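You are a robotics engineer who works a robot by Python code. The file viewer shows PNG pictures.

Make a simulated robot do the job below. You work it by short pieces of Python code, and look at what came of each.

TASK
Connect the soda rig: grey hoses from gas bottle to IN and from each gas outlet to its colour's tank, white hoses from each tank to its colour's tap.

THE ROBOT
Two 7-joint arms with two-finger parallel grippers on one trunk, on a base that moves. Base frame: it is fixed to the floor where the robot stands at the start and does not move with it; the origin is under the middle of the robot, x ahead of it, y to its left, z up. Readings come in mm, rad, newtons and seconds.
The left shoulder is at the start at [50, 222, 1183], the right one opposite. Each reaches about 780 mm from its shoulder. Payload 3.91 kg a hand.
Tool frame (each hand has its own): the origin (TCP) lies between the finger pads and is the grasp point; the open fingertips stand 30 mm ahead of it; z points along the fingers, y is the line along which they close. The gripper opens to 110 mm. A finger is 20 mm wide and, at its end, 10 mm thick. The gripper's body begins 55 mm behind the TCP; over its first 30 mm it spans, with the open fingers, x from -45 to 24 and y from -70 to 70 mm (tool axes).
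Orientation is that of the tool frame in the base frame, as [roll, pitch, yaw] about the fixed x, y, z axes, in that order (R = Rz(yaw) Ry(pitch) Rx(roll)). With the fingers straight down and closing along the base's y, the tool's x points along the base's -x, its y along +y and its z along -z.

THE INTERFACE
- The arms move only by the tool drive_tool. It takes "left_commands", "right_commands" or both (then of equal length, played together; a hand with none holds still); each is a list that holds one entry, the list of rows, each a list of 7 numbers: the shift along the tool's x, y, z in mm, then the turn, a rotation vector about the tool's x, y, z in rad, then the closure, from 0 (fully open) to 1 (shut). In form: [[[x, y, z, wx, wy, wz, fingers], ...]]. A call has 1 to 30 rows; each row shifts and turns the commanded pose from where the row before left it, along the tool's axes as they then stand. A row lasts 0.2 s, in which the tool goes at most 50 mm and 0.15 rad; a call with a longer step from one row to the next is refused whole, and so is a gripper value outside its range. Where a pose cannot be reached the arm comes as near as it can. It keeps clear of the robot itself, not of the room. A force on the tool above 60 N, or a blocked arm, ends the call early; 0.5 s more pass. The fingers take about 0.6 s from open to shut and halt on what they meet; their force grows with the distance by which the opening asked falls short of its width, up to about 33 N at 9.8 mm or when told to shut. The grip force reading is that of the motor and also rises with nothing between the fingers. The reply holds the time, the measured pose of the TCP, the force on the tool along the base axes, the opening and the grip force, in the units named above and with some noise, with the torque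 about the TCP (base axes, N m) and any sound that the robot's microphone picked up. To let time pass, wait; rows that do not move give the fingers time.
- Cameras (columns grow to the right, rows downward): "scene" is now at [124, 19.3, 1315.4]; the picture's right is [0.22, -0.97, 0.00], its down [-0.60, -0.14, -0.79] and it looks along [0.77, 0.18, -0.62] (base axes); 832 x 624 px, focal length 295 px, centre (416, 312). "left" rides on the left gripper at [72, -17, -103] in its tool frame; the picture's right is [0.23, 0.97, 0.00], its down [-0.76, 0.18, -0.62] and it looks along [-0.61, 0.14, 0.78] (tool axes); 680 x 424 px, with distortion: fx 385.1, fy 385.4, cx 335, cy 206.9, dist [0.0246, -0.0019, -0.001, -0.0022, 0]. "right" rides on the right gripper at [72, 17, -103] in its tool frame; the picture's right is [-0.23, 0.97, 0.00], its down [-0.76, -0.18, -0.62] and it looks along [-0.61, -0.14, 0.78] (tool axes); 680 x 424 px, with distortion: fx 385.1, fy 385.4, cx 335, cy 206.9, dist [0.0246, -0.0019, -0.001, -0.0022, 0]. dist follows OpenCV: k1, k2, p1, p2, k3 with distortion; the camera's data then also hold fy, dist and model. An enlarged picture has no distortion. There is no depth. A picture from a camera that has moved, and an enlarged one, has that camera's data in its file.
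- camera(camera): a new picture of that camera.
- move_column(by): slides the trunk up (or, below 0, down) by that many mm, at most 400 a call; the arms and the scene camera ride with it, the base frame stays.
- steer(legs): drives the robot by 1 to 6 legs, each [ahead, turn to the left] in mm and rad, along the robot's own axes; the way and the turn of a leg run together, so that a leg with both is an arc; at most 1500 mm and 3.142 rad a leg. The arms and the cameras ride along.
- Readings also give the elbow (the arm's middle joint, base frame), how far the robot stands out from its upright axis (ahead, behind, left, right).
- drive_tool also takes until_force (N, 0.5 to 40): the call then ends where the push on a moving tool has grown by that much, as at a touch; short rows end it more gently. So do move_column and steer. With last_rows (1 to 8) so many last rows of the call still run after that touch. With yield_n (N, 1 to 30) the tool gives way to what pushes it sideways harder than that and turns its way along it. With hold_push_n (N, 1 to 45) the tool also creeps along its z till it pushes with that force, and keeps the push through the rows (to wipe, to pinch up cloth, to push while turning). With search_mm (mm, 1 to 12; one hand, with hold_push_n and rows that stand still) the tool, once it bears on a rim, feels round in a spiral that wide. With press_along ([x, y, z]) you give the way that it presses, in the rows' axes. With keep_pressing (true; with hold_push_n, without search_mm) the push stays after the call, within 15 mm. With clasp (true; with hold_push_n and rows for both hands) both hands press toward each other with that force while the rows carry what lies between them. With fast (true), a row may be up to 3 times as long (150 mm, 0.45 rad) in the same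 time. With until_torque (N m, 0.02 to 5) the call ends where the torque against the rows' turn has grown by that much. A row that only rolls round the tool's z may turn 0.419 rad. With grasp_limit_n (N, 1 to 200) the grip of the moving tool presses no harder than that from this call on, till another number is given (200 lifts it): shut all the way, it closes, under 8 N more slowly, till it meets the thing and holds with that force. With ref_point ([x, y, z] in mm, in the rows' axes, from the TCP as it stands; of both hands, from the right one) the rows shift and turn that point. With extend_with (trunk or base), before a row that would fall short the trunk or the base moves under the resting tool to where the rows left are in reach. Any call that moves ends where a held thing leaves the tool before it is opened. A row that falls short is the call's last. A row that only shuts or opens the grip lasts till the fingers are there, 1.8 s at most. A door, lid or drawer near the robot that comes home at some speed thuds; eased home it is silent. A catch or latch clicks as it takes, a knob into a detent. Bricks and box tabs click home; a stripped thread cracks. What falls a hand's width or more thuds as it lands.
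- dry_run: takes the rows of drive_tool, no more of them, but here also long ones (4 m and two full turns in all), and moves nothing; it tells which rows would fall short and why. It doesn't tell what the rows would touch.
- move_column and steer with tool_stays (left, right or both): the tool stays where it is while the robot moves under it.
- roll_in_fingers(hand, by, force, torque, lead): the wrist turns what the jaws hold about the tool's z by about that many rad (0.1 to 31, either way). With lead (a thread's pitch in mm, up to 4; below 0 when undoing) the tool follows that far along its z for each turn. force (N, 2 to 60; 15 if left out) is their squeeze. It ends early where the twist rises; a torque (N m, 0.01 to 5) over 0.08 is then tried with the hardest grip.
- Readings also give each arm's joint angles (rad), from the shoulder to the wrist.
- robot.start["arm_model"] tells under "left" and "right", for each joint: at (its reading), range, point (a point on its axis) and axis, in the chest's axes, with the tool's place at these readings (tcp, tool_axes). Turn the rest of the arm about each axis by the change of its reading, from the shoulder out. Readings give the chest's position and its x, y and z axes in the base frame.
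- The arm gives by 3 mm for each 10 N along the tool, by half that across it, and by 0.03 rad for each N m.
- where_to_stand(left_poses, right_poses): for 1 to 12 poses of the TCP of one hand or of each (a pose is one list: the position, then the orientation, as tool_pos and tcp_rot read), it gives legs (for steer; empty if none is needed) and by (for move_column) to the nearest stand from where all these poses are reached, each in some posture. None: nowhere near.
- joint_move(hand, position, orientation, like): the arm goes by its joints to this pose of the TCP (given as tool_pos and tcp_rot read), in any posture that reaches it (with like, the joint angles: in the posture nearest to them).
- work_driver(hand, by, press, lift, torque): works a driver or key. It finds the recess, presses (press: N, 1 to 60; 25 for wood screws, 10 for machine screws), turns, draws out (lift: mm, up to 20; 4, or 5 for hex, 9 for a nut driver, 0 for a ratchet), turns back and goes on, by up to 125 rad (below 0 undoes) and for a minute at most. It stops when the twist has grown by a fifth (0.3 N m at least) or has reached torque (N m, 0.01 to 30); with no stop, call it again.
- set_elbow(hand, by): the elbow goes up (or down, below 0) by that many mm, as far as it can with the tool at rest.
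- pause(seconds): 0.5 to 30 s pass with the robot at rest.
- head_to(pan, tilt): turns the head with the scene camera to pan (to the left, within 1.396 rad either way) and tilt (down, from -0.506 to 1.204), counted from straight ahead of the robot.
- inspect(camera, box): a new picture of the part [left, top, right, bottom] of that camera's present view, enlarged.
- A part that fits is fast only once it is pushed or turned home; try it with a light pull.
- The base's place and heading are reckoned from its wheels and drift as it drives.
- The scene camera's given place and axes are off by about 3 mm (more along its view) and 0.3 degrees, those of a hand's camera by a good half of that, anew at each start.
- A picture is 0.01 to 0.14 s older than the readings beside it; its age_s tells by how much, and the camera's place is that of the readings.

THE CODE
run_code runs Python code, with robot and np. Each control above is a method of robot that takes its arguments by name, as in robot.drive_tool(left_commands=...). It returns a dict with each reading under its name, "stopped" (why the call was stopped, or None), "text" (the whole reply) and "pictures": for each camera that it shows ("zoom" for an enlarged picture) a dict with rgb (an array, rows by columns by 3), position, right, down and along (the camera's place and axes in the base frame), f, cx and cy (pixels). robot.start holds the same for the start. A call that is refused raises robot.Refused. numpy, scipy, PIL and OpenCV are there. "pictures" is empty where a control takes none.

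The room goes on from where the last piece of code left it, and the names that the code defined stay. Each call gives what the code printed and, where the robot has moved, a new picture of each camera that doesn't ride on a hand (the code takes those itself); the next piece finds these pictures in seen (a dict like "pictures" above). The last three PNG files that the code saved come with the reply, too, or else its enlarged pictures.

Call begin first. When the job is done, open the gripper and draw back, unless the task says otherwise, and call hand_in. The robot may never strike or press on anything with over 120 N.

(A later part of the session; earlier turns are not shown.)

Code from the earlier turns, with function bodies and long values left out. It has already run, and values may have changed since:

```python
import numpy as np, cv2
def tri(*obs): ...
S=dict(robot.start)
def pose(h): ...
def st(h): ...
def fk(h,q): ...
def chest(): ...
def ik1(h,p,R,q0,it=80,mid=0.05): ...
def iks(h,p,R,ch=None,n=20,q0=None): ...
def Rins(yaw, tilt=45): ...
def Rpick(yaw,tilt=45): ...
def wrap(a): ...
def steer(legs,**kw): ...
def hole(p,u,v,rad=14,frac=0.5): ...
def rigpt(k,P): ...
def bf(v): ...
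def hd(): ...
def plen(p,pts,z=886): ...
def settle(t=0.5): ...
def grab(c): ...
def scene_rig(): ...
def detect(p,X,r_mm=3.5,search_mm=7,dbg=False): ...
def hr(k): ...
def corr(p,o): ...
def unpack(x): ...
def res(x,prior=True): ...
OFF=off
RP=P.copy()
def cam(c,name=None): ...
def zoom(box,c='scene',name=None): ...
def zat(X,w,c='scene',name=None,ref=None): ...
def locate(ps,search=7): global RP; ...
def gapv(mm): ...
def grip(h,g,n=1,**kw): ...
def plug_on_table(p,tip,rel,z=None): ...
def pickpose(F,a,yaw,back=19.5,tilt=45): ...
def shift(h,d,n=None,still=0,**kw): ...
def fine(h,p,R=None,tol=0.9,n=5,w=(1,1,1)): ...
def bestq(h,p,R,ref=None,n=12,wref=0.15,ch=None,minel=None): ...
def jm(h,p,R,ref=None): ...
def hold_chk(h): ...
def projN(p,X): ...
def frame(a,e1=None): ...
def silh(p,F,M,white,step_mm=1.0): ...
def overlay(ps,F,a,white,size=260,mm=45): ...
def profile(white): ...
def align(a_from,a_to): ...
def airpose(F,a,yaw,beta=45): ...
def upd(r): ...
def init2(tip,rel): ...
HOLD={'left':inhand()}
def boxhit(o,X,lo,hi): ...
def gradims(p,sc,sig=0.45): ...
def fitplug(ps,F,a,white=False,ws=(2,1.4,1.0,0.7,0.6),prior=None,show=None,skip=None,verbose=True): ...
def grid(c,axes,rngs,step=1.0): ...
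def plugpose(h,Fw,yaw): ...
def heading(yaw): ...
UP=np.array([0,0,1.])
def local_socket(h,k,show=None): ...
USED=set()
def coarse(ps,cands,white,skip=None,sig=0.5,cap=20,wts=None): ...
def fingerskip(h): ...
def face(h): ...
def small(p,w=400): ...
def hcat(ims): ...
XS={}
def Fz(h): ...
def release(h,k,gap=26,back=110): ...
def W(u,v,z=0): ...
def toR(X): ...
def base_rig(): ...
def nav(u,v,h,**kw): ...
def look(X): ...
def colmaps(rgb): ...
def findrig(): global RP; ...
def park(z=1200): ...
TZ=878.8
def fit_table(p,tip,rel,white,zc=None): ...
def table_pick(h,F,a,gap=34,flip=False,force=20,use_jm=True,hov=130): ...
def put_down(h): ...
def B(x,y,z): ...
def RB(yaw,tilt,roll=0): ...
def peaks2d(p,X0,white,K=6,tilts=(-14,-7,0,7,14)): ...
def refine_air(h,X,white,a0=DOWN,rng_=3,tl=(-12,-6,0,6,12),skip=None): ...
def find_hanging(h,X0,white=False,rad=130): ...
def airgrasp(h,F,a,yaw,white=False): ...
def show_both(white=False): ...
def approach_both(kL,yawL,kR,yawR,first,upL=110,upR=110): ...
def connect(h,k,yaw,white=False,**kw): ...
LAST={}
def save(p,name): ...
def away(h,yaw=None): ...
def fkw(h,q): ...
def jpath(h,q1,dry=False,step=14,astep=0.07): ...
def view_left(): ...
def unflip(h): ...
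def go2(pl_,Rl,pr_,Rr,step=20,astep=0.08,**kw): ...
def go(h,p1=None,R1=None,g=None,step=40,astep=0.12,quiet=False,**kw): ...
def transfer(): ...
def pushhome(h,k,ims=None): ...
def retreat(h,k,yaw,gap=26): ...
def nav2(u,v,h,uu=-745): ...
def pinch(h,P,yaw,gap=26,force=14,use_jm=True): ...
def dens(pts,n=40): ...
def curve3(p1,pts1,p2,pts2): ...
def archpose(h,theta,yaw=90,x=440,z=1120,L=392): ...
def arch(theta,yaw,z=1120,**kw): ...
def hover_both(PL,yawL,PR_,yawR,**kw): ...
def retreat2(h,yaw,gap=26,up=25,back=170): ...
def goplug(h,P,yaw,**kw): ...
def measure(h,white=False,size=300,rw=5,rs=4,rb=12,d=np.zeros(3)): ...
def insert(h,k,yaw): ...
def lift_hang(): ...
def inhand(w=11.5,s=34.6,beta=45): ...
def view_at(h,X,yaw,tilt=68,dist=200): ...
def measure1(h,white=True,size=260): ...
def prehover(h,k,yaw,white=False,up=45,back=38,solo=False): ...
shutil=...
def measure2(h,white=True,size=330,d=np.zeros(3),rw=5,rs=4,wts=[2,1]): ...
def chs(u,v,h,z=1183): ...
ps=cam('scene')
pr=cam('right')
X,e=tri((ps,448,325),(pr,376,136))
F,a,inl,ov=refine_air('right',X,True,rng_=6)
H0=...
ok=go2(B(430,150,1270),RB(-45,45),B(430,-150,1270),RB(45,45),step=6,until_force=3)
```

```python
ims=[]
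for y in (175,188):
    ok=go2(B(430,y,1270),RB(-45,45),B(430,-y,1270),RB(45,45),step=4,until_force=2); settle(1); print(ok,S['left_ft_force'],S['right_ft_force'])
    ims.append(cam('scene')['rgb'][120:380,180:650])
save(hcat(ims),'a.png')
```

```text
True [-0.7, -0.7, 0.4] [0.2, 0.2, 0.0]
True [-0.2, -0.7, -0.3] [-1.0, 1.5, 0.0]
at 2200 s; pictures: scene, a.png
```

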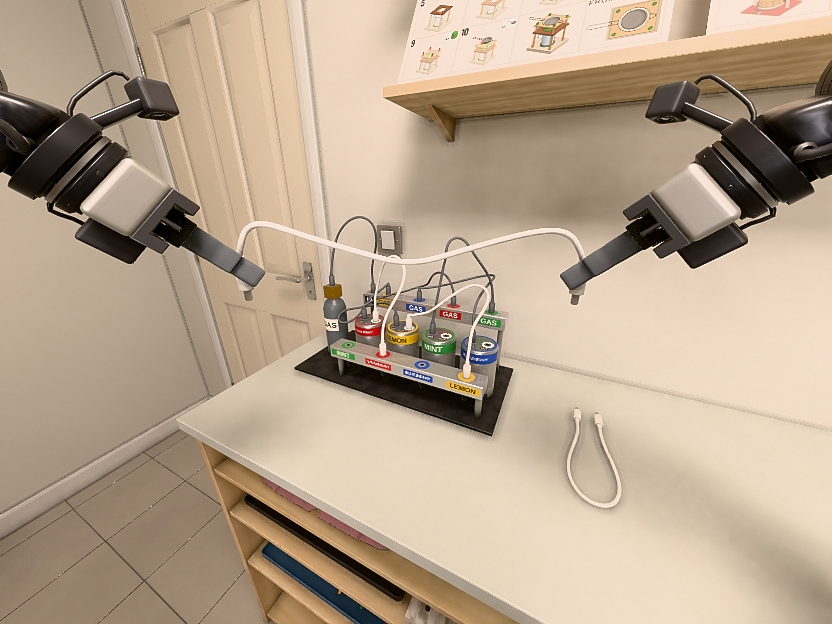

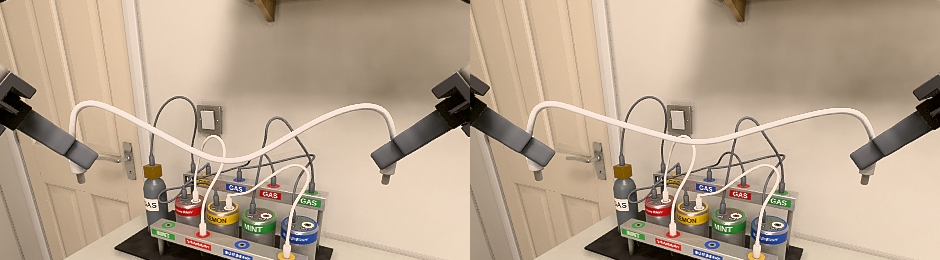

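```python
ims=[]
upd(robot.head_to(pan=0.0,tilt=0.4))
for (yl,zl_,yr,zr) in [(130,1330,-130,1170),(60,1350,-70,1080),(70,1320,-80,1140),(85,1290,-90,1210),(90,1270,-90,1270)]:
    ok=go2(B(440,yl,zl_),RB(-45,45),B(440,yr,zr),RB(45,45),step=9,until_force=3); settle(0.6); print(ok,end=' ')
    ims.append(small(cam('scene')['rgb'][0:520,230:600],240))
    if not ok: break
save(hcat(ims),'a.png')
```

```text
True True True True True
at 2224 s; pictures: scene, a.png
```

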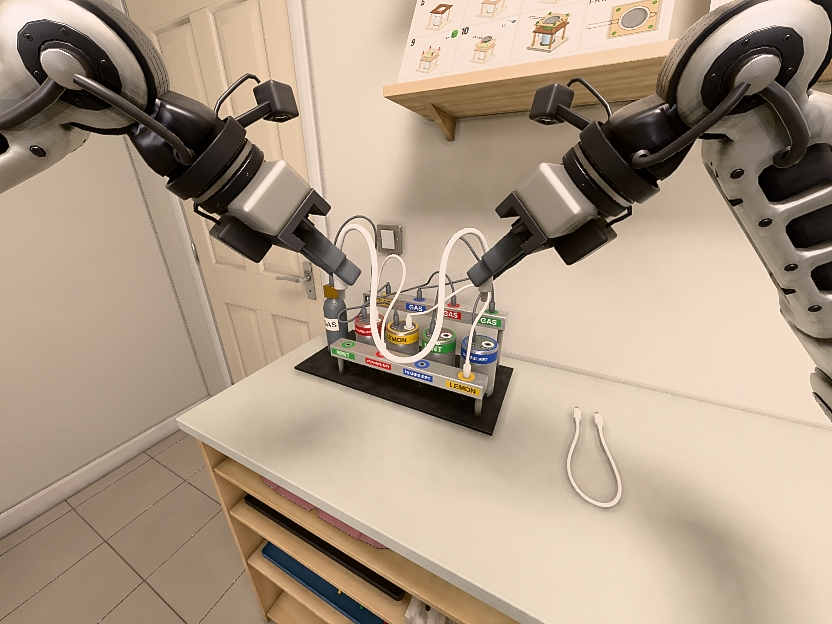

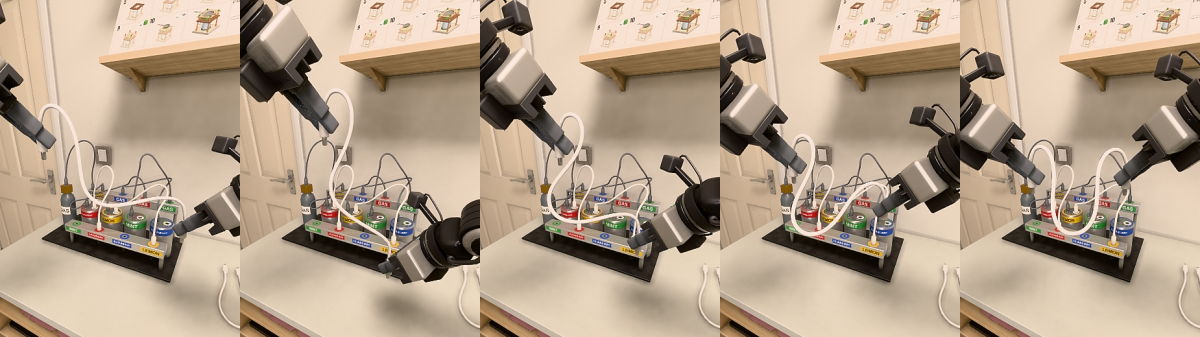

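```python
go2(B(420,140,1250),RB(-35,45),B(420,-140,1250),RB(30,45),step=10)
nav2(-692,10,2)
look(W(-50,0,1000)); findrig(); print(base_rig())
zat(W(-50,0,1070),520,'scene',name='a.png')
```

```text
base [118.4, 237.5, 0.403] chest [118.0, 241.1, 1184.2]
base [151.2, 590.1, -0.0] chest [148.8, 592.9, 1182.4]
in rig frame [-729.9    5.7    3.1]
base [184.5, 593.7, 0.005] chest [184.8, 592.2, 1182.9]
coarse rig [886.4 555.3   1.6  -2. ] score 4.7
rig [884.97, 555.37, 1.82, -2.1] 4 rms 0.04
(np.float64(-701.7499584028745), np.float64(11.074980256034618), np.float64(2.2761839922434186))
at 2240 s; pictures: scene, a.png
```

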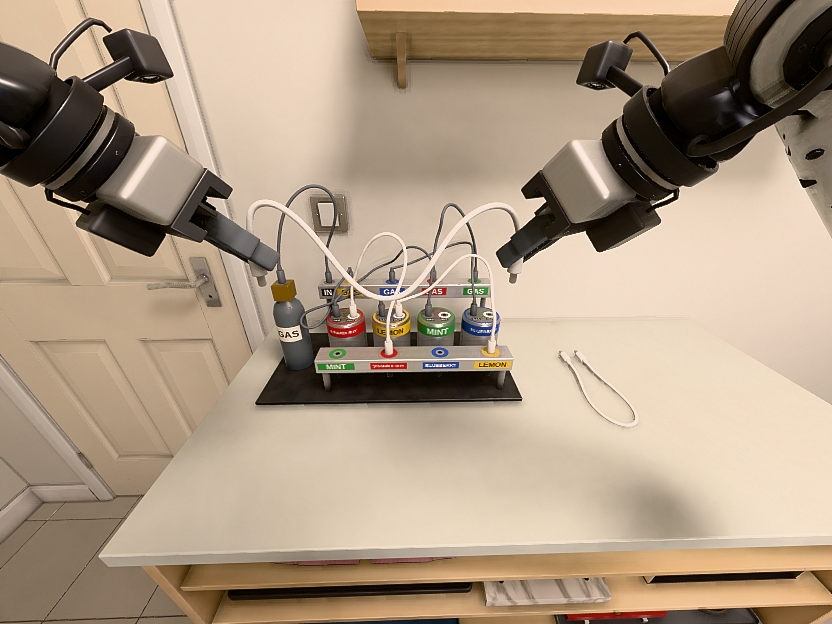

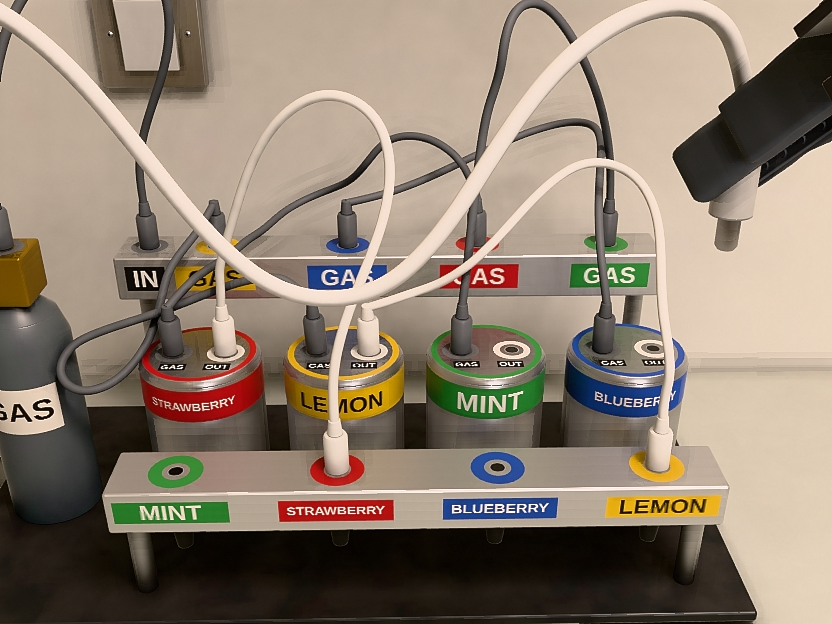

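```python
save(np.hstack([measure2('left',size=260),measure2('right',size=260)]),'b.png')
yawL=RP[3]-25; yawR=RP[3]+10
ok=hover_both(W(-245,150,1110),yawL,W(-150,-90,1065),yawR,step=10,until_force=5); print(ok); st('left'); st('right')
look(rigpt('Og',RP)+UP*60)
save(hcat([small(zat(rigpt('Og',RP)+UP*30-heading(RP[3])*50,400),560),cam('right')['rgb']]),'a.png')
```

```text
left in hand [-16.2  -0.5  29.1] dw -0.5 ds -0.0 score 0.42
right in hand [-14.5   0.5  34.8] dw 1.5 ds -0.0 score 0.42
True
left p [ 636.9  719.5 1141.3] z [0.64, -0.33, -0.69] x [0.62, -0.31, 0.72] F [0.6, -0.1, -1.4] gap 13.1 gf 33.1 q [1.7, 0.96, -1.38, 2.22, -1.92, 1.21, 0.88]
right p [ 717.5  469.2 1098.7] z [0.72, 0.1, -0.68] x [0.68, 0.1, 0.73] F [-0.3, -0.8, 0.3] gap 13.1 gf 33.1 q [1.27, 0.66, -1.06, 1.98, -2.38, 1.52, 0.97]
at 2251 s; pictures: scene, b.png, a.png
```

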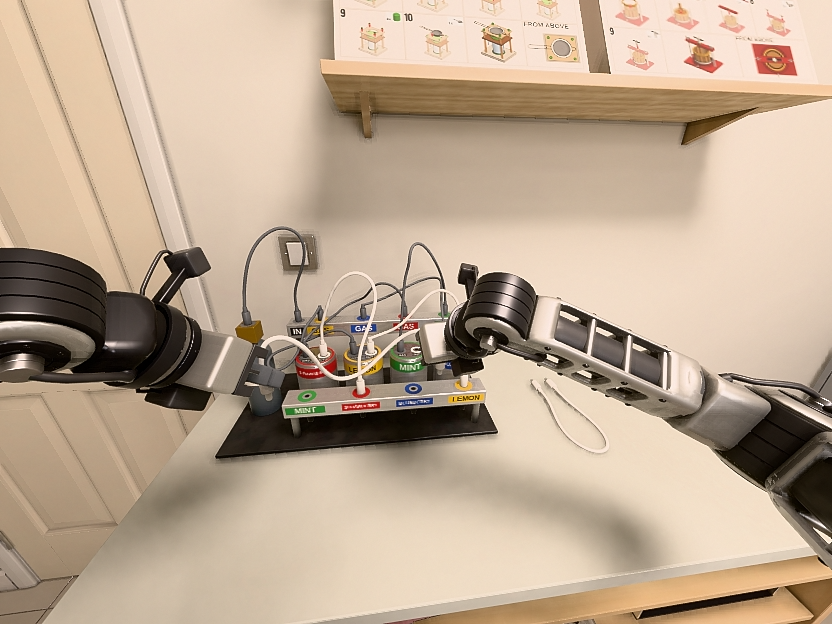

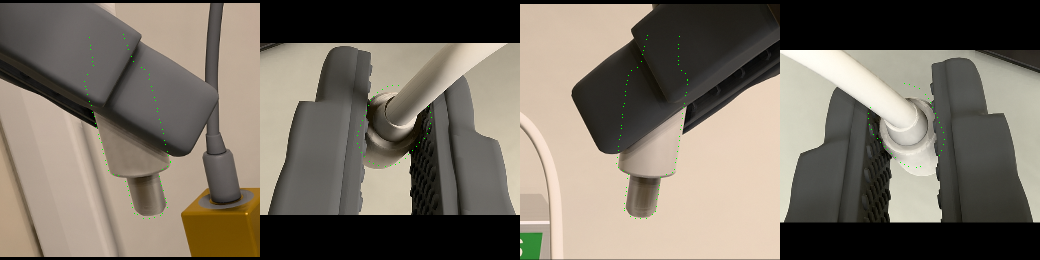

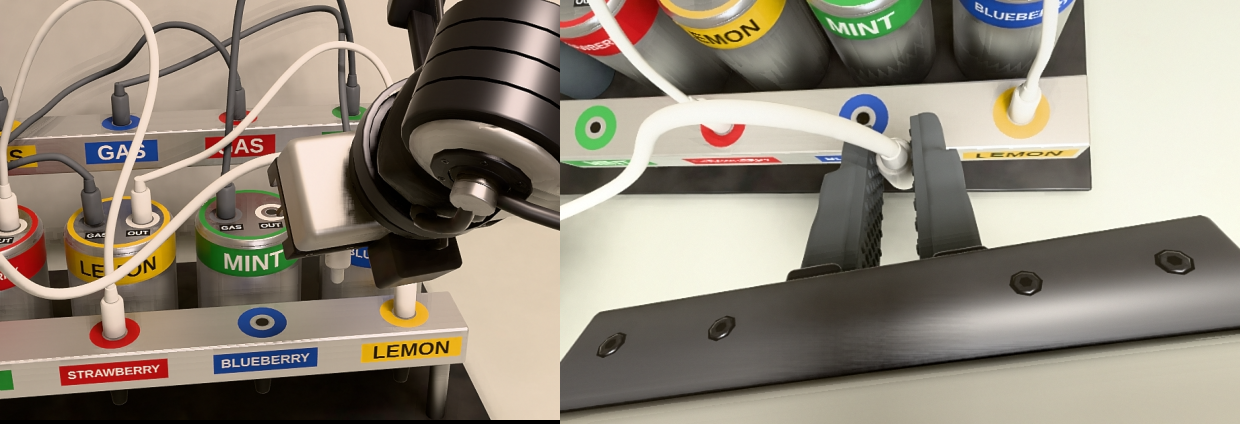

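```python
X=rigpt('Og',RP)
ok=hover_both(W(-190,130,1095),yawL,X+UP*45-heading(yawR)*38,yawR,step=7,until_force=5); print(ok); st('left'); st('right')
XS['Og']=local_socket('right','Og','/tmp/l.png'); d=XS['Og']-X
ov=measure2('right',d=d,size=260); save(hcat([ov,small(LAST['/tmp/l.png'],416)]),'l.png')
zat(X+UP*50,400,'scene',name='a.png')
```

```text
True
left p [ 692.   693.7 1125.1] z [0.64, -0.33, -0.69] x [0.62, -0.31, 0.72] F [-0.4, 0.3, 0.1] gap 13.1 gf 33.4 q [1.65, 0.8, -1.41, 2.01, -1.99, 1.16, 0.82]
right p [ 828.8  481.4 1093. ] z [0.72, 0.1, -0.68] x [0.68, 0.09, 0.73] F [-0.3, -0.8, 0.1] gap 13.1 gf 33.5 q [1.34, 0.44, -1.09, 1.44, -2.4, 1.3, 0.74]
socket offsets {'Og': [-0.5, -1.1], 'Ob': [-0.3, -0.5]} -> [-0.5 -1.   0. ]
right in hand [-16.    0.5  29.4] dw -5.0 ds -2.5 score 0.34
at 2257 s; pictures: scene, l.png, a.png
```

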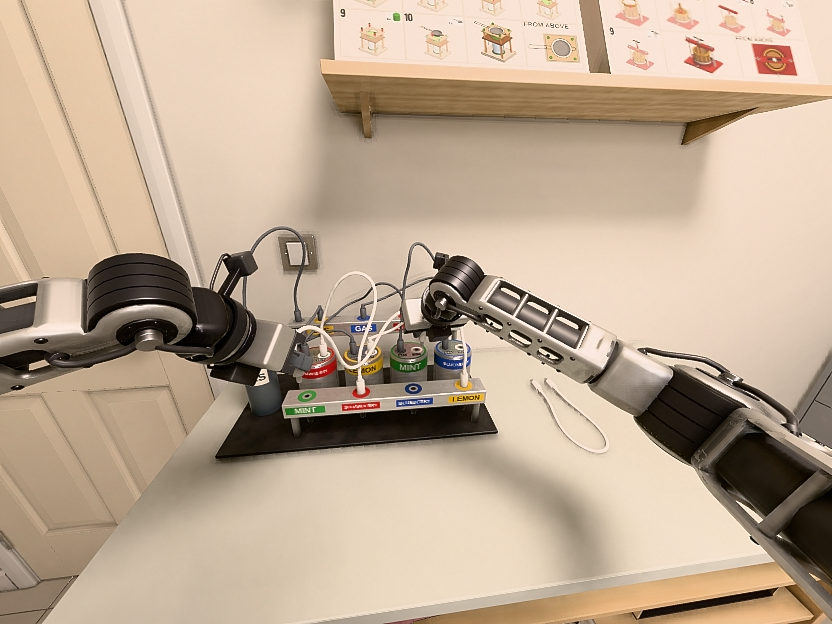

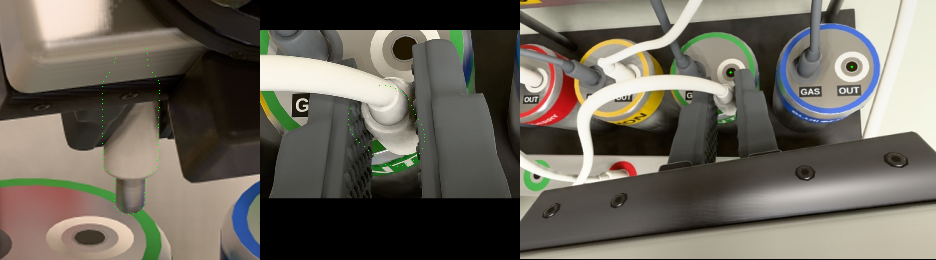

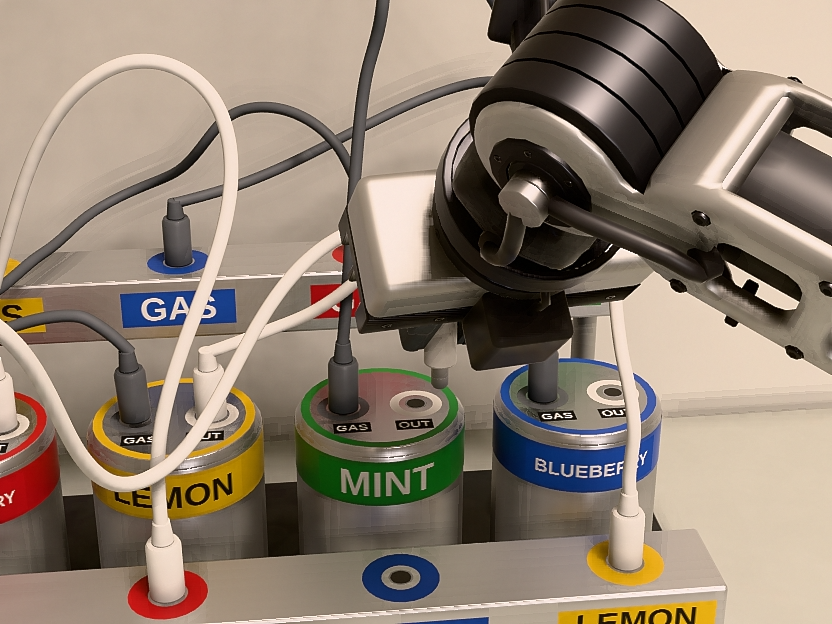

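```python
h='right'; p,R=pose(h); at=HOLD[h][1]; wt=np.array([at[2],0,-at[0]]); F0=np.array([-14.7,0,33.1])
zl=zat(p+R@(F0-at*10),60,h)
ims=[overlay([zl],p+R@(F0+wt*dw),R@at,True,size=400,mm=25) for dw in (-3,-1.5,0)]
save(np.hstack(ims),'a.png')
```

```text
at 2257 s; pictures: a.png
```

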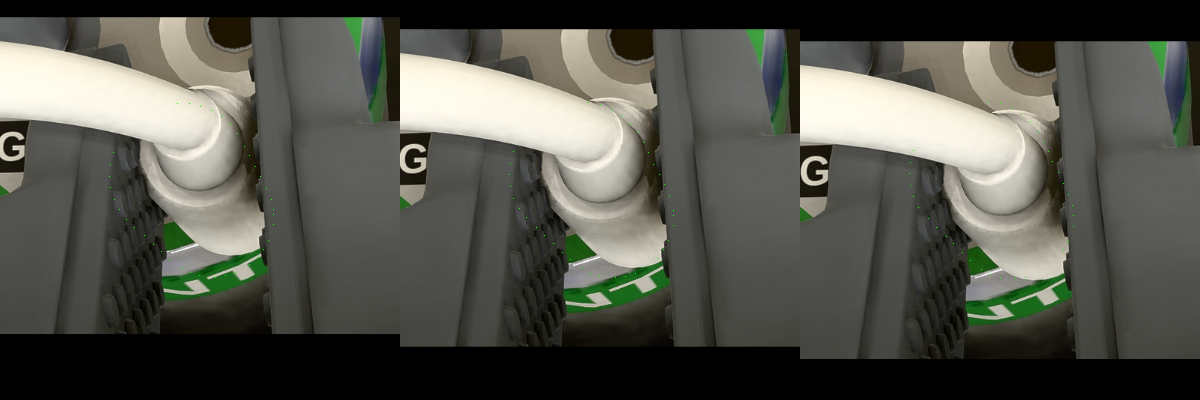

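```python
def rims(p,F,a,size=400,mm=22,C=None,col=(255,0,0)):
    M=frame(np.array(a,float)); C=F-a*15 if C is None else C; c=projN(p,C[None])[0]; sc=np.linalg.norm(projN(p,(C+np.array(p['right']))[None])[0]-c); k=size/(2*mm*sc)
    A=np.array([[k,0,size/2-k*c[0]],[0,k,size/2-k*c[1]]]); im=cv2.warpAffine(p['rgb'],A,(size,size),flags=cv2.INTER_CUBIC)
    e1=np.cross(a,[0.3,1,0.2]); e1/=np.linalg.norm(e1); e2=np.cross(a,e1); t=np.linspace(0,2*np.pi,60)
    for s_,r_ in ((0,7.5),(-26,7.5),(14,3.5)):
        q=projN(p,F+a*s_+r_*(np.cos(t)[:,None]*e1+np.sin(t)[:,None]*e2))*k+A[:,2]
        cv2.polylines(im,[np.round(q*16).astype(np.int32)],True,col,1,cv2.LINE_AA,4)
    return im
C=p+R@(F0-at*15)
save(np.hstack([rims(zl,p+R@(F0+wt*dw),R@at,C=C) for dw in (-3,-1.5,0)]),'a.png')
```

```text
at 2257 s; pictures: a.png
```

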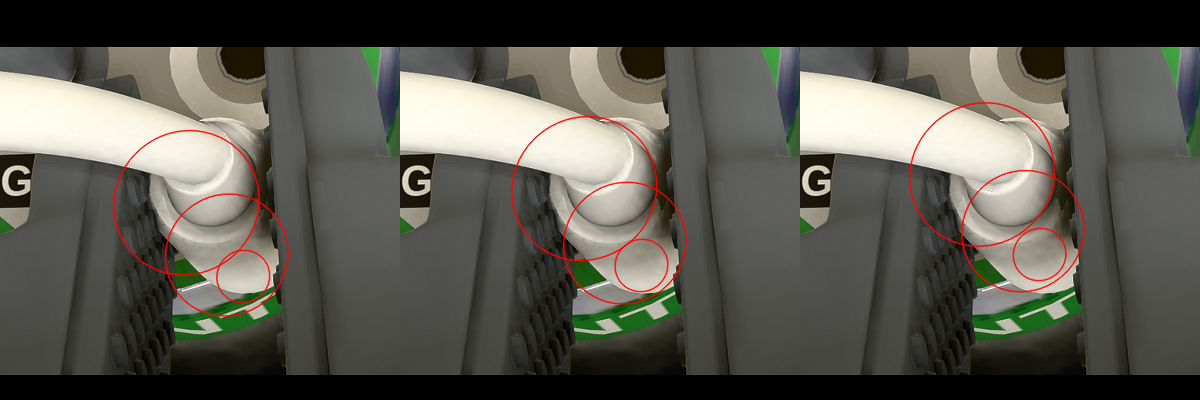

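```python
for i in range(3):
    settle(); p,R=pose('right'); z_=zat(p+R@(F0-at*10),60,'right'); c_=cam('right')
    print(np.round(R.T@(np.array(z_['position'])-p),2).tolist(),np.round(R.T@np.array(c_['along']),4).tolist(), projN(c_,(p+R@(F0-at*26))[None]))
print(at, S['right_ft_force'],S['right_ft_torque'])
save(cv2.resize(c_['rgb'][80:240,260:420],None,fx=4,fy=4,interpolation=cv2.INTER_CUBIC),'a.png')
```

```text
[70.65, 19.51, -100.53] [-0.6067, -0.1451, 0.7816] [[325.1 154. ]]
[70.65, 19.51, -100.53] [-0.6067, -0.1451, 0.7816] [[325.2 154. ]]
[70.66, 19.42, -100.52] [-0.6067, -0.1451, 0.7815] [[325.5 153.9]]
[-0.7 -0.   0.7] [-0.1, 0.1, 0.0] [-0.01, 0.0, 0.04]
at 2258 s; pictures: scene, a.png
```

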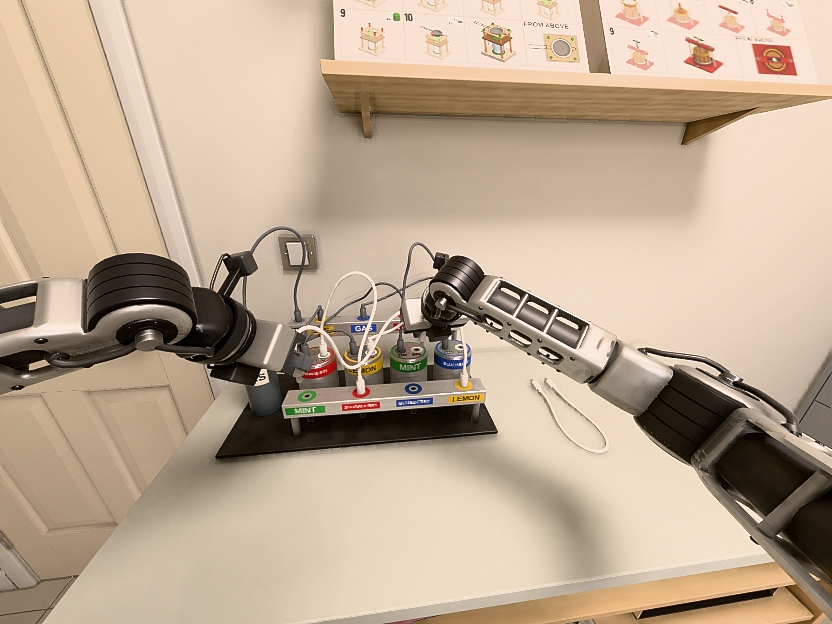

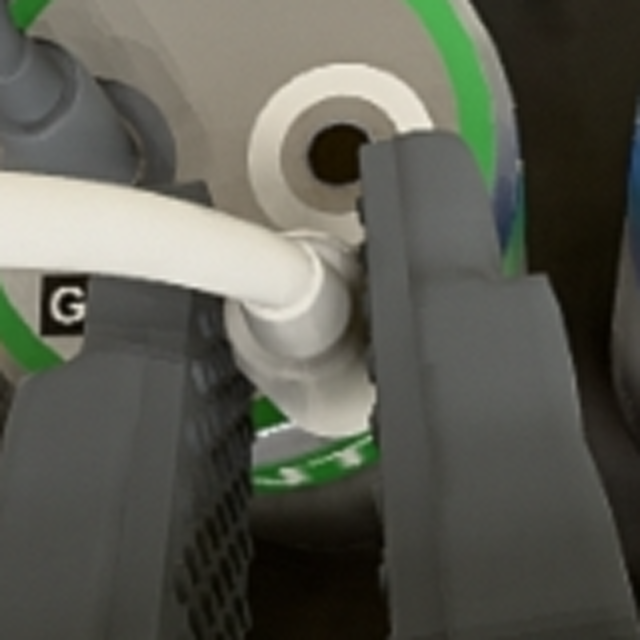

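```python
print(OFF, profile(True))
settle(); p,R=pose('right'); zl=zat(p+R@(F0-at*10),70,'right'); im=zl['rgb'].copy(); g=S['right_finger_gap']/2
for sgn in (1,-1):
    P=np.array([[10,sgn*g,-10],[10,sgn*g,30],[-10,sgn*g,30],[-10,sgn*g,-10]]); q=projN(zl,p+P@R.T)
    cv2.polylines(im,[np.round(q*16).astype(np.int32)],False,(255,0,0),1,cv2.LINE_AA,4)
save(im,'a.png')
d=XS['Og']-rigpt('Og',RP); z=zat(p+R@F0,70,'scene'); C=p+R@(F0-at*10)
c1=[np.array([-14.7,y,33.1]) for y in (0,1.5,3)]
save(np.vstack([np.hstack([rims(zl,p+R@f,R@at,C=C,size=360) for f in c1]),np.hstack([rims(z,p-d+R@f,R@at,C=p+R@F0,size=360) for f in c1])]),'b.png')
```

```text
{'scene': array([ 1.6, -0.3,  1.3,  1.2,  1.4, -1.7]), 'left': array([0.6, 2.8, 0.5, 4.1, 1.5, 3.7]), 'right': array([ 1.8,  0.5,  1. ,  0.4, -3.2,  0.6])} [[(np.float64(0.0), 4.15), (np.float64(1.25), 4.15), (np.float64(2.5), 4.15), (np.float64(3.75), 4.15), (np.float64(5.0), 4.15), (np.float64(6.25), 4.15), (np.float64(7.5), 4.15), (np.float64(8.75), 4.15), (np.float64(10.0), 4.15), (np.float64(11.25), 4.15), (np.float64(12.5), 4.15), (14, 2.7500000000000004)], [(np.float64(0.0), 7.5), (np.float64(-1.0), 7.5), (np.float64(-2.0), 7.5), (np.float64(-3.0), 7.5), (np.float64(-4.0), 7.5), (np.float64(-5.0), 7.5), (np.float64(-6.0), 7.5), (np.float64(-7.0), 7.5), (np.float64(-8.0), 7.5), (np.float64(-9.0), 7.5), (np.float64(-10.0), 7.5), (np.float64(-11.0), 7.5), (np.float64(-12.0), 7.5), (np.float64(-13.0), 7.5), (np.float64(-14.0), 7.5), (np.float64(-15.0), 7.5), (np.float64(-16.0), 7.5), (np.float64(-17.0), 7.5), (np.float64(-18.0), 7.5), (np.float64(-19.0), 7.5), (np.float64(-20.0), 7.5), (np.float64(-21.0), 7.5), (np.float64(-22.0), 7.5), (np.float64(-23.0), 7.5), (np.float64(-24.0), 7.5), (-25.4, 6.8), (-26, 5.5)], [(np.float64(-26.0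), np.float64(4.8)), (np.float64(-27.0), np.float64(4.7)), (np.float64(-28.0), np.float64(4.6)), (np.float64(-29.0), np.float64(4.5)), (np.float64(-30.0), np.float64(4.3999999999999995)), (np.float64(-31.0), np.float64(4.3)), (np.float64(-32.0), np.float64(4.199999999999999)), (np.float64(-33.0), np.float64(4.1)), (np.float64(-34.0), np.float64(4.0)), (np.float64(-35.0), np.float64(3.9)), (np.float64(-36.0), np.float64(3.8))]]
at 2259 s; pictures: scene, a.png, b.png
```

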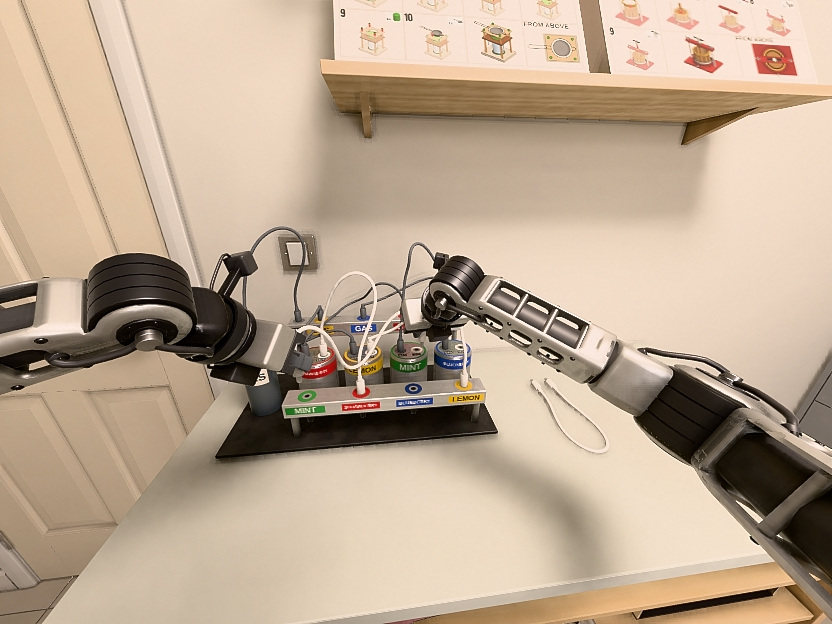

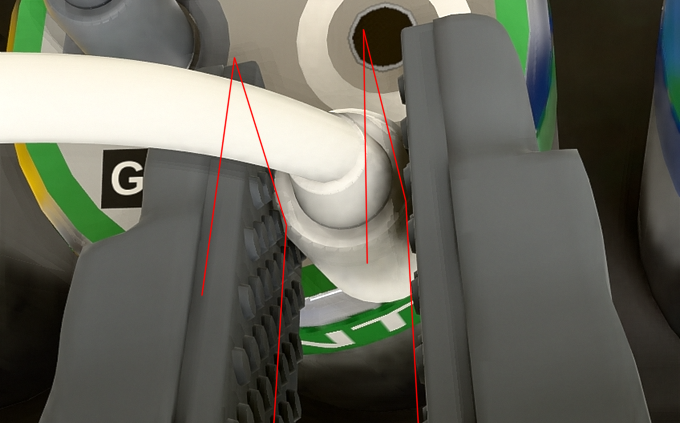

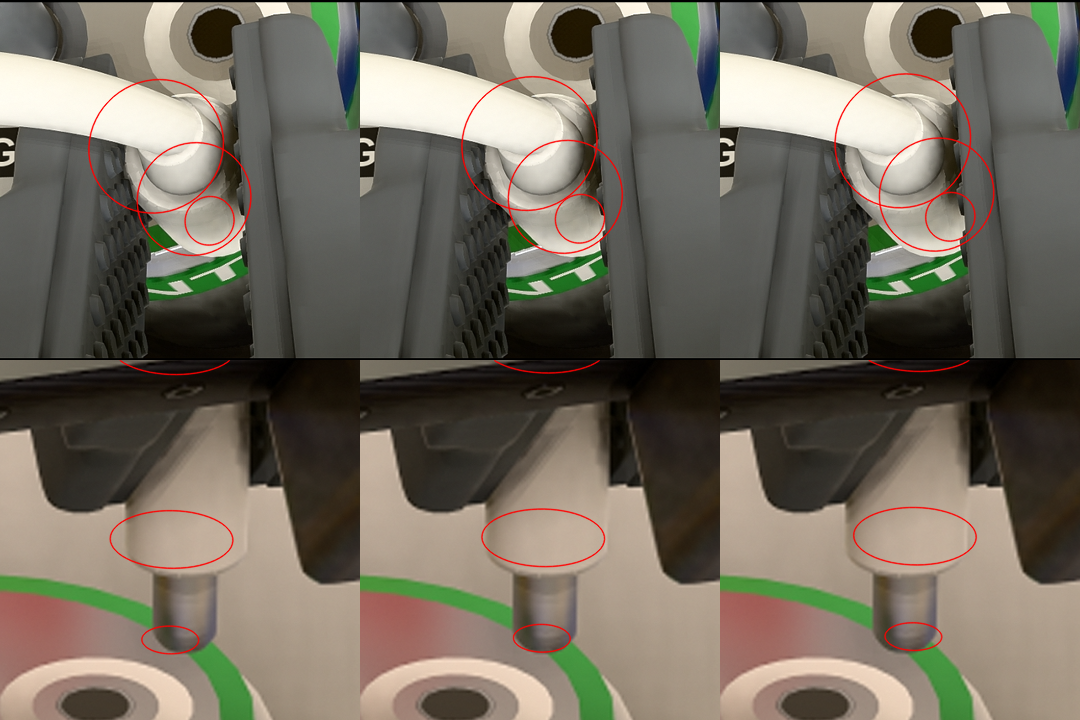

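```python
HOLD['right']=(np.array([-15.3,2.2,33.0]),inhand(beta=46)[1])
ok=insert('right','Og',yawR); print(ok); st('left')
```

```text
hover [-0.5 -0.5 20.4] [0.2, 0.5, -0.8]
entered [ 1.4 -0.9  9.7] [1.7, -1.8, 3.7]
  > heard: snap
['push z1.8 F10', 'push z-0.7 F13', 'pull z-0.8 F3.3', 'pull z-1.3 F-5.4'] Og SEATED
True
left p [ 691.   695.1 1126. ] z [0.64, -0.33, -0.69] x [0.62, -0.31, 0.72] F [-0.7, -0.3, -0.2] gap 13.1 gf 33.2 q [1.65, 0.8, -1.41, 2.01, -1.99, 1.16, 0.82]
at 2274 s; pictures: scene, a.png
```

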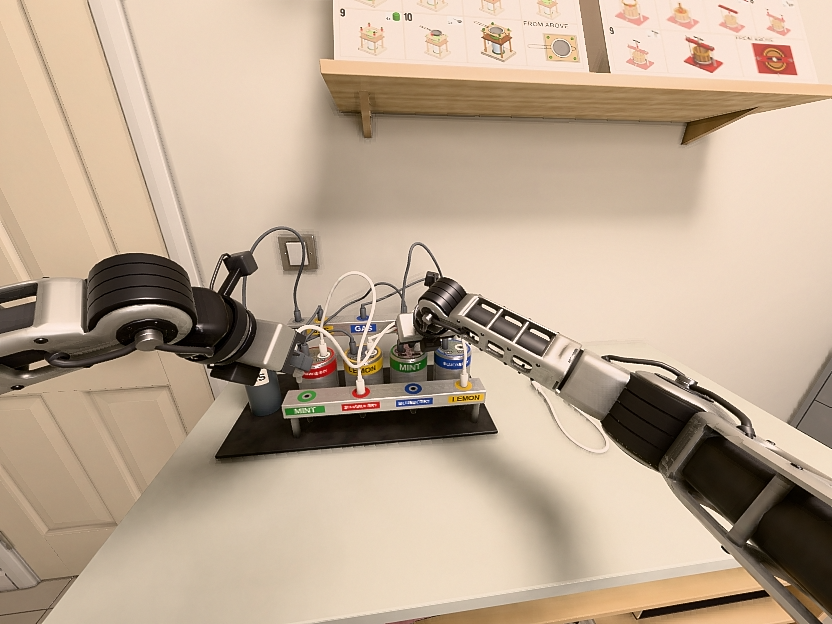

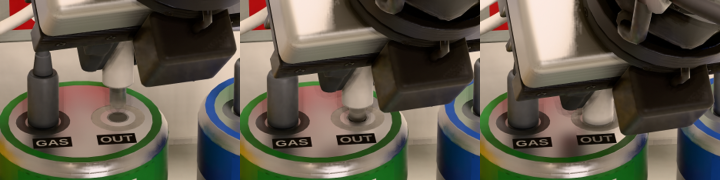

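```python
print(retreat2('right',yawR-5,gap=21,up=22,back=170)); st('right')
save(hcat([small(zat(W(-50,-40,1070),450),560),cam('right')['rgb']]),'a.png')
```

```text
True
right p [ 680.3  477.1 1081.2] z [0.71, 0.1, -0.7] x [0.69, 0.09, 0.72] F [0.2, -0.2, -0.5] gap 20.9 gf 0.0 q [1.22, 0.67, -1.06, 2.12, -2.41, 1.61, 1.07]
at 2285 s; pictures: scene, a.png
```

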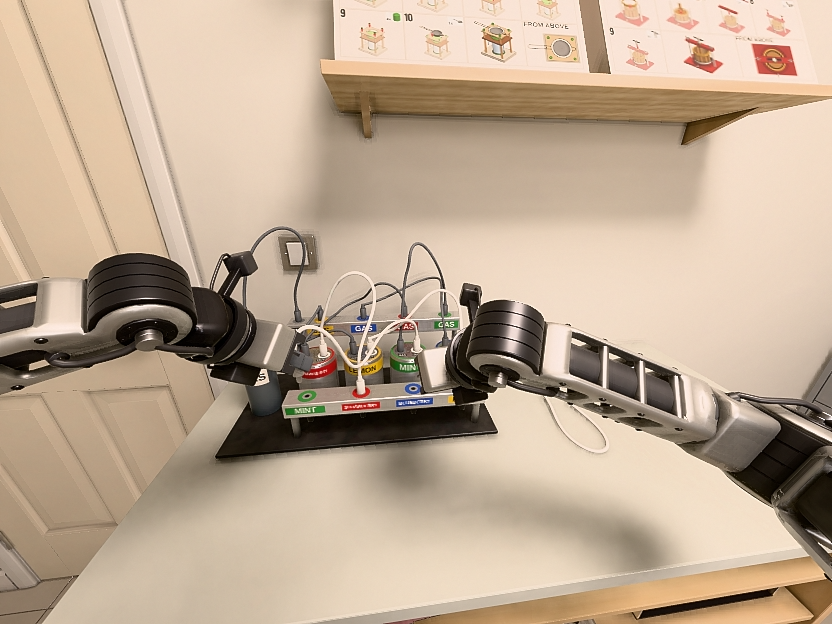

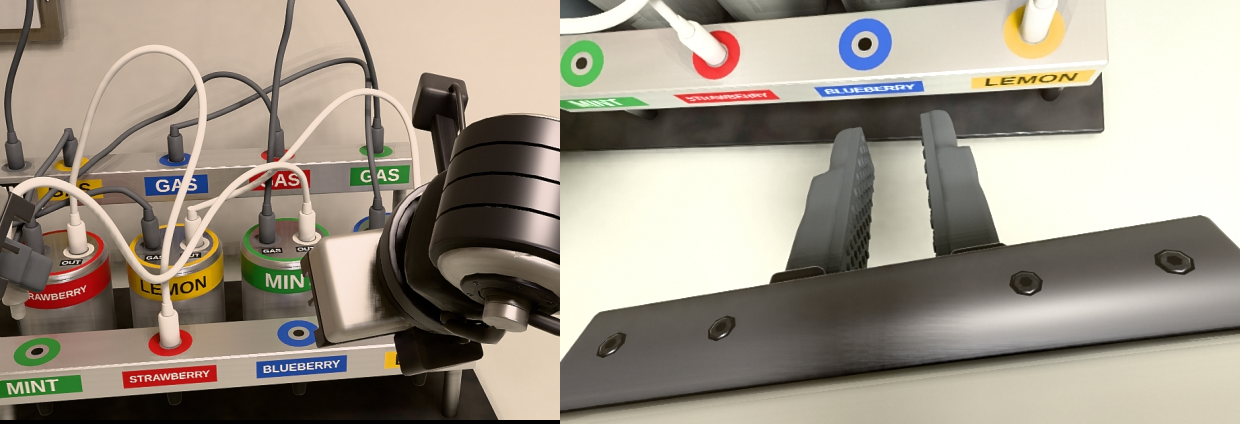

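```python
r=shift('right',UP*60-heading(yawR+30)*30,n=6,until_force=5); away('right')
X=rigpt('Tg',RP); look(X+UP*60)
ok=goplug('left',X+UP*45-heading(yawL)*38,yawL,step=8); print(ok); st('left')
XS['Tg']=local_socket('left','Tg','/tmp/l.png'); d=XS['Tg']-X
def cmp(h,k,cands,at,size=330):
    settle(); p,R=pose(h); d=XS[k]-rigpt(k,RP); F0=np.mean(cands,0); zl=zat(p+R@(F0-at*10),70,h); z=zat(p+R@F0,70,'scene'); C=p+R@(F0-at*10)
    return np.vstack([np.hstack([rims(zl,p+R@f,R@at,C=C,size=size) for f in cands]),np.hstack([rims(z,p-d+R@f,R@at,C=p+R@F0,size=size) for f in cands])])
print(H0['left'],HOLD['left'])
save(cmp('left','Tg',[np.array([-16.2,-0.5,29.1]),np.array([-14.8,-2.3,30.5]),np.array([-17.7,0,31.1])],HOLD['left'][1]),'b.png')
save(hcat([small(zat(X+UP*50,400),560),LAST['/tmp/l.png']]),'a.png')
```

```text
True
left p [ 750.3  730.3 1061.4] z [0.64, -0.32, -0.69] x [0.61, -0.32, 0.72] F [-0.4, 0.8, 0.0] gap 13.1 gf 33.4 q [1.51, 0.82, -1.46, 1.81, -2.05, 0.96, 0.63]
socket offsets {'Tg': [-0.5, 0.5], 'Tb': [-1.6, 1.1]} -> [-0.6  0.5  0. ]
(array([-17.7,   0. ,  31.1]), array([-0.7,  0. ,  0.7])) (array([-16.2,  -0.5,  29.1]), array([-0.7,  0. ,  0.7]))
at 2297 s; pictures: scene, b.png, a.png
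```

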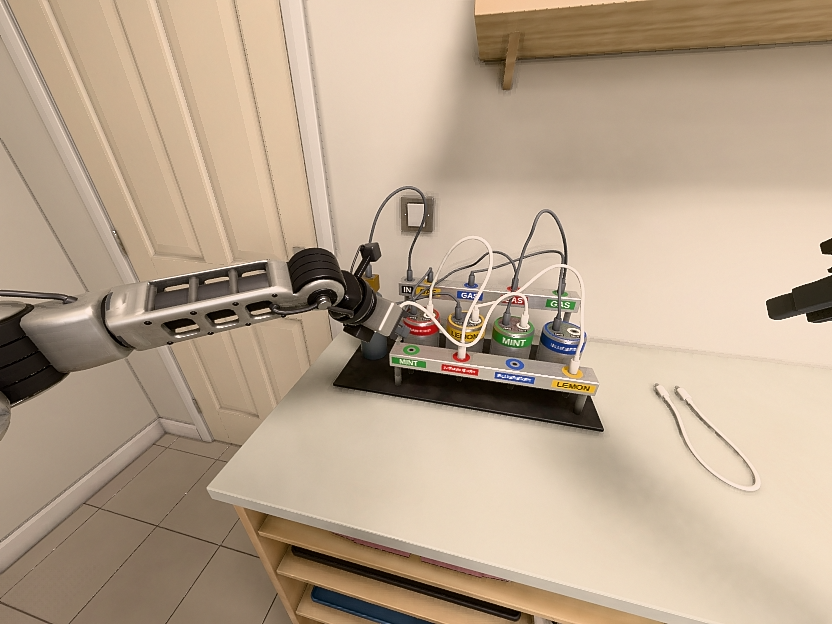

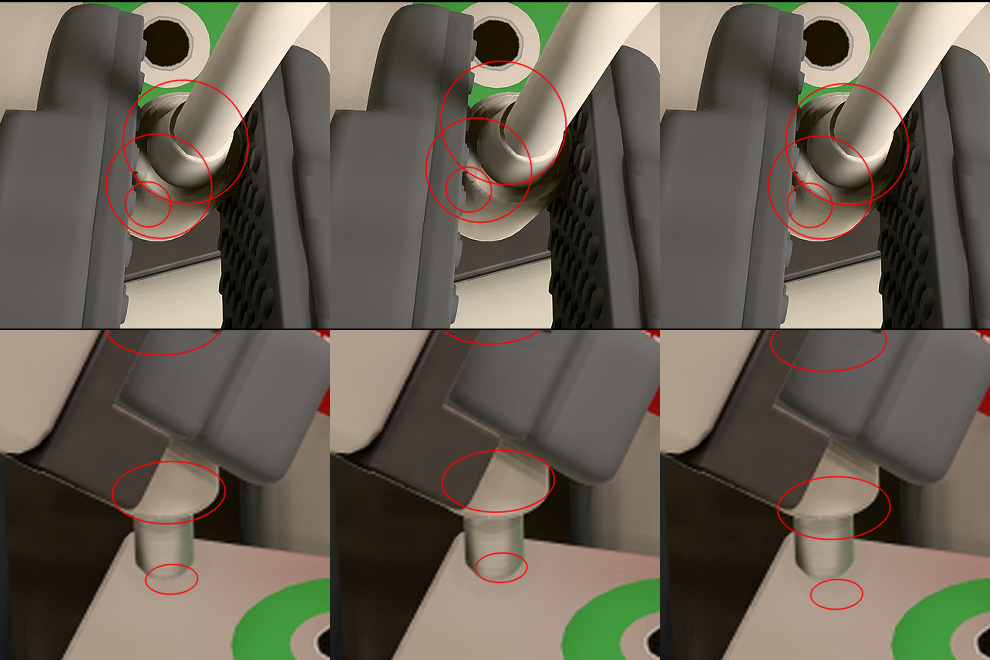

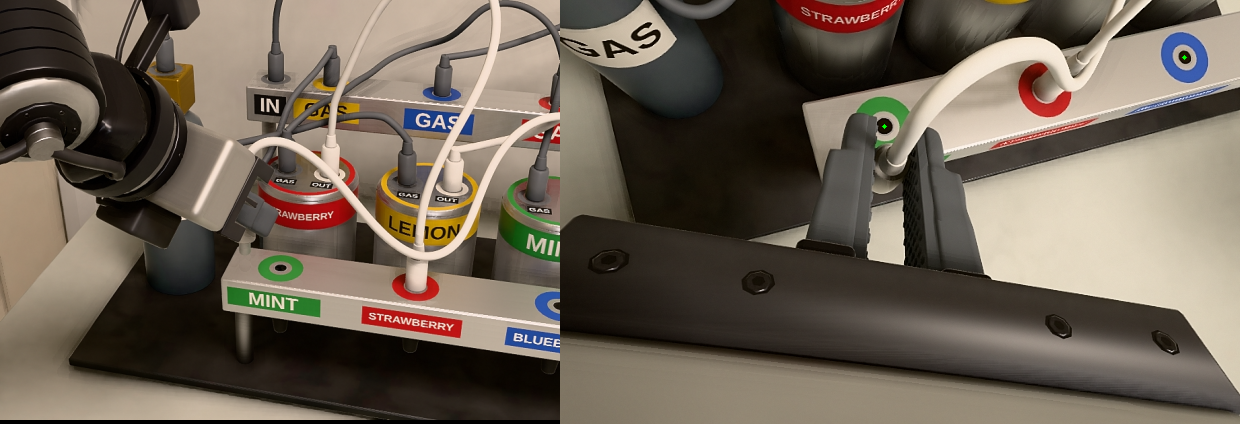

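```python
HOLD['left']=(np.array([-16.2,-0.8,28.7]),HOLD['left'][1])
ok=insert('left','Tg',yawL); print(ok)
```

```text
hover [-0.2 -0.7 19.8] [-0.4, -0.1, -0.2]
entered [-0.3  1.2  9.9] [2.8, 2.5, 4.4]
  > heard: snap
['push z3.2 F12', 'push z-0.9 F13', 'pull z-1.0 F2.2', 'pull z1.2 F-2.4', 'pull z1.2 F-6.5'] Tg SEATED
True
at 2314 s; pictures: scene, a.png
```

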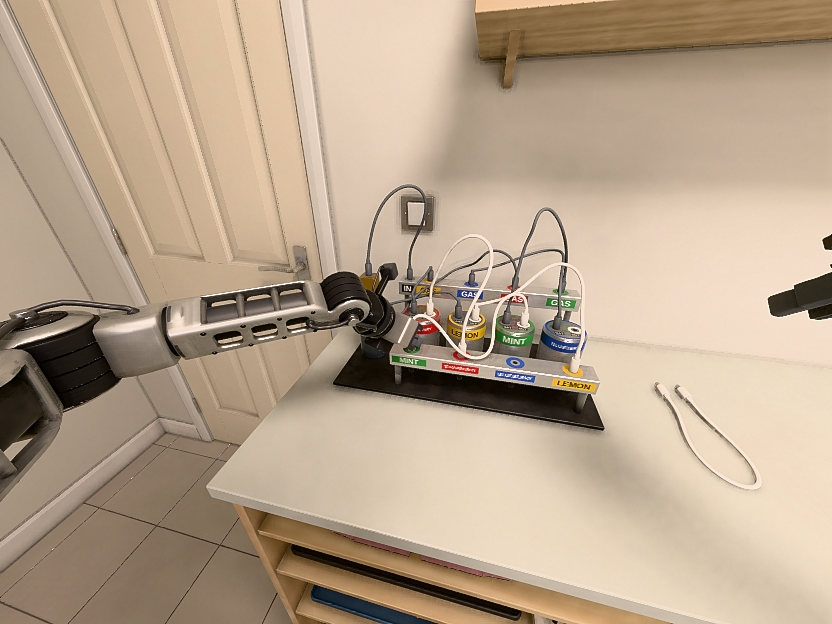

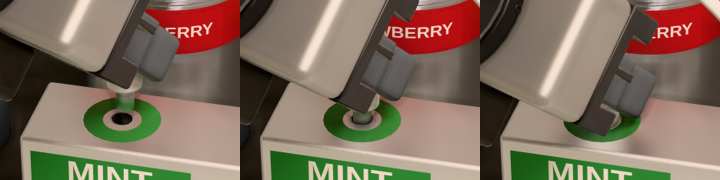

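```python
print(retreat2('left',yawL,gap=26,up=22,back=120))
r=shift('left',UP*90,n=7,until_force=5); away('left')
look(W(-50,-120,1000))
zat(W(-50,0,1060),500,'scene',name='a.png')
zw=zat(W(-80,-400,TZ),380,'scene',name='b.png'); print(USED)
```

```text
True
{'Mg', 'My', 'Og', 'Tr', 'Oy', 'Mr', 'Gb', 'Or', 'Ty', 'IN', 'Gr', 'Gy', 'Gg', 'B', 'Tg', 'Mb'}
at 2331 s; pictures: scene, a.png, b.png
```

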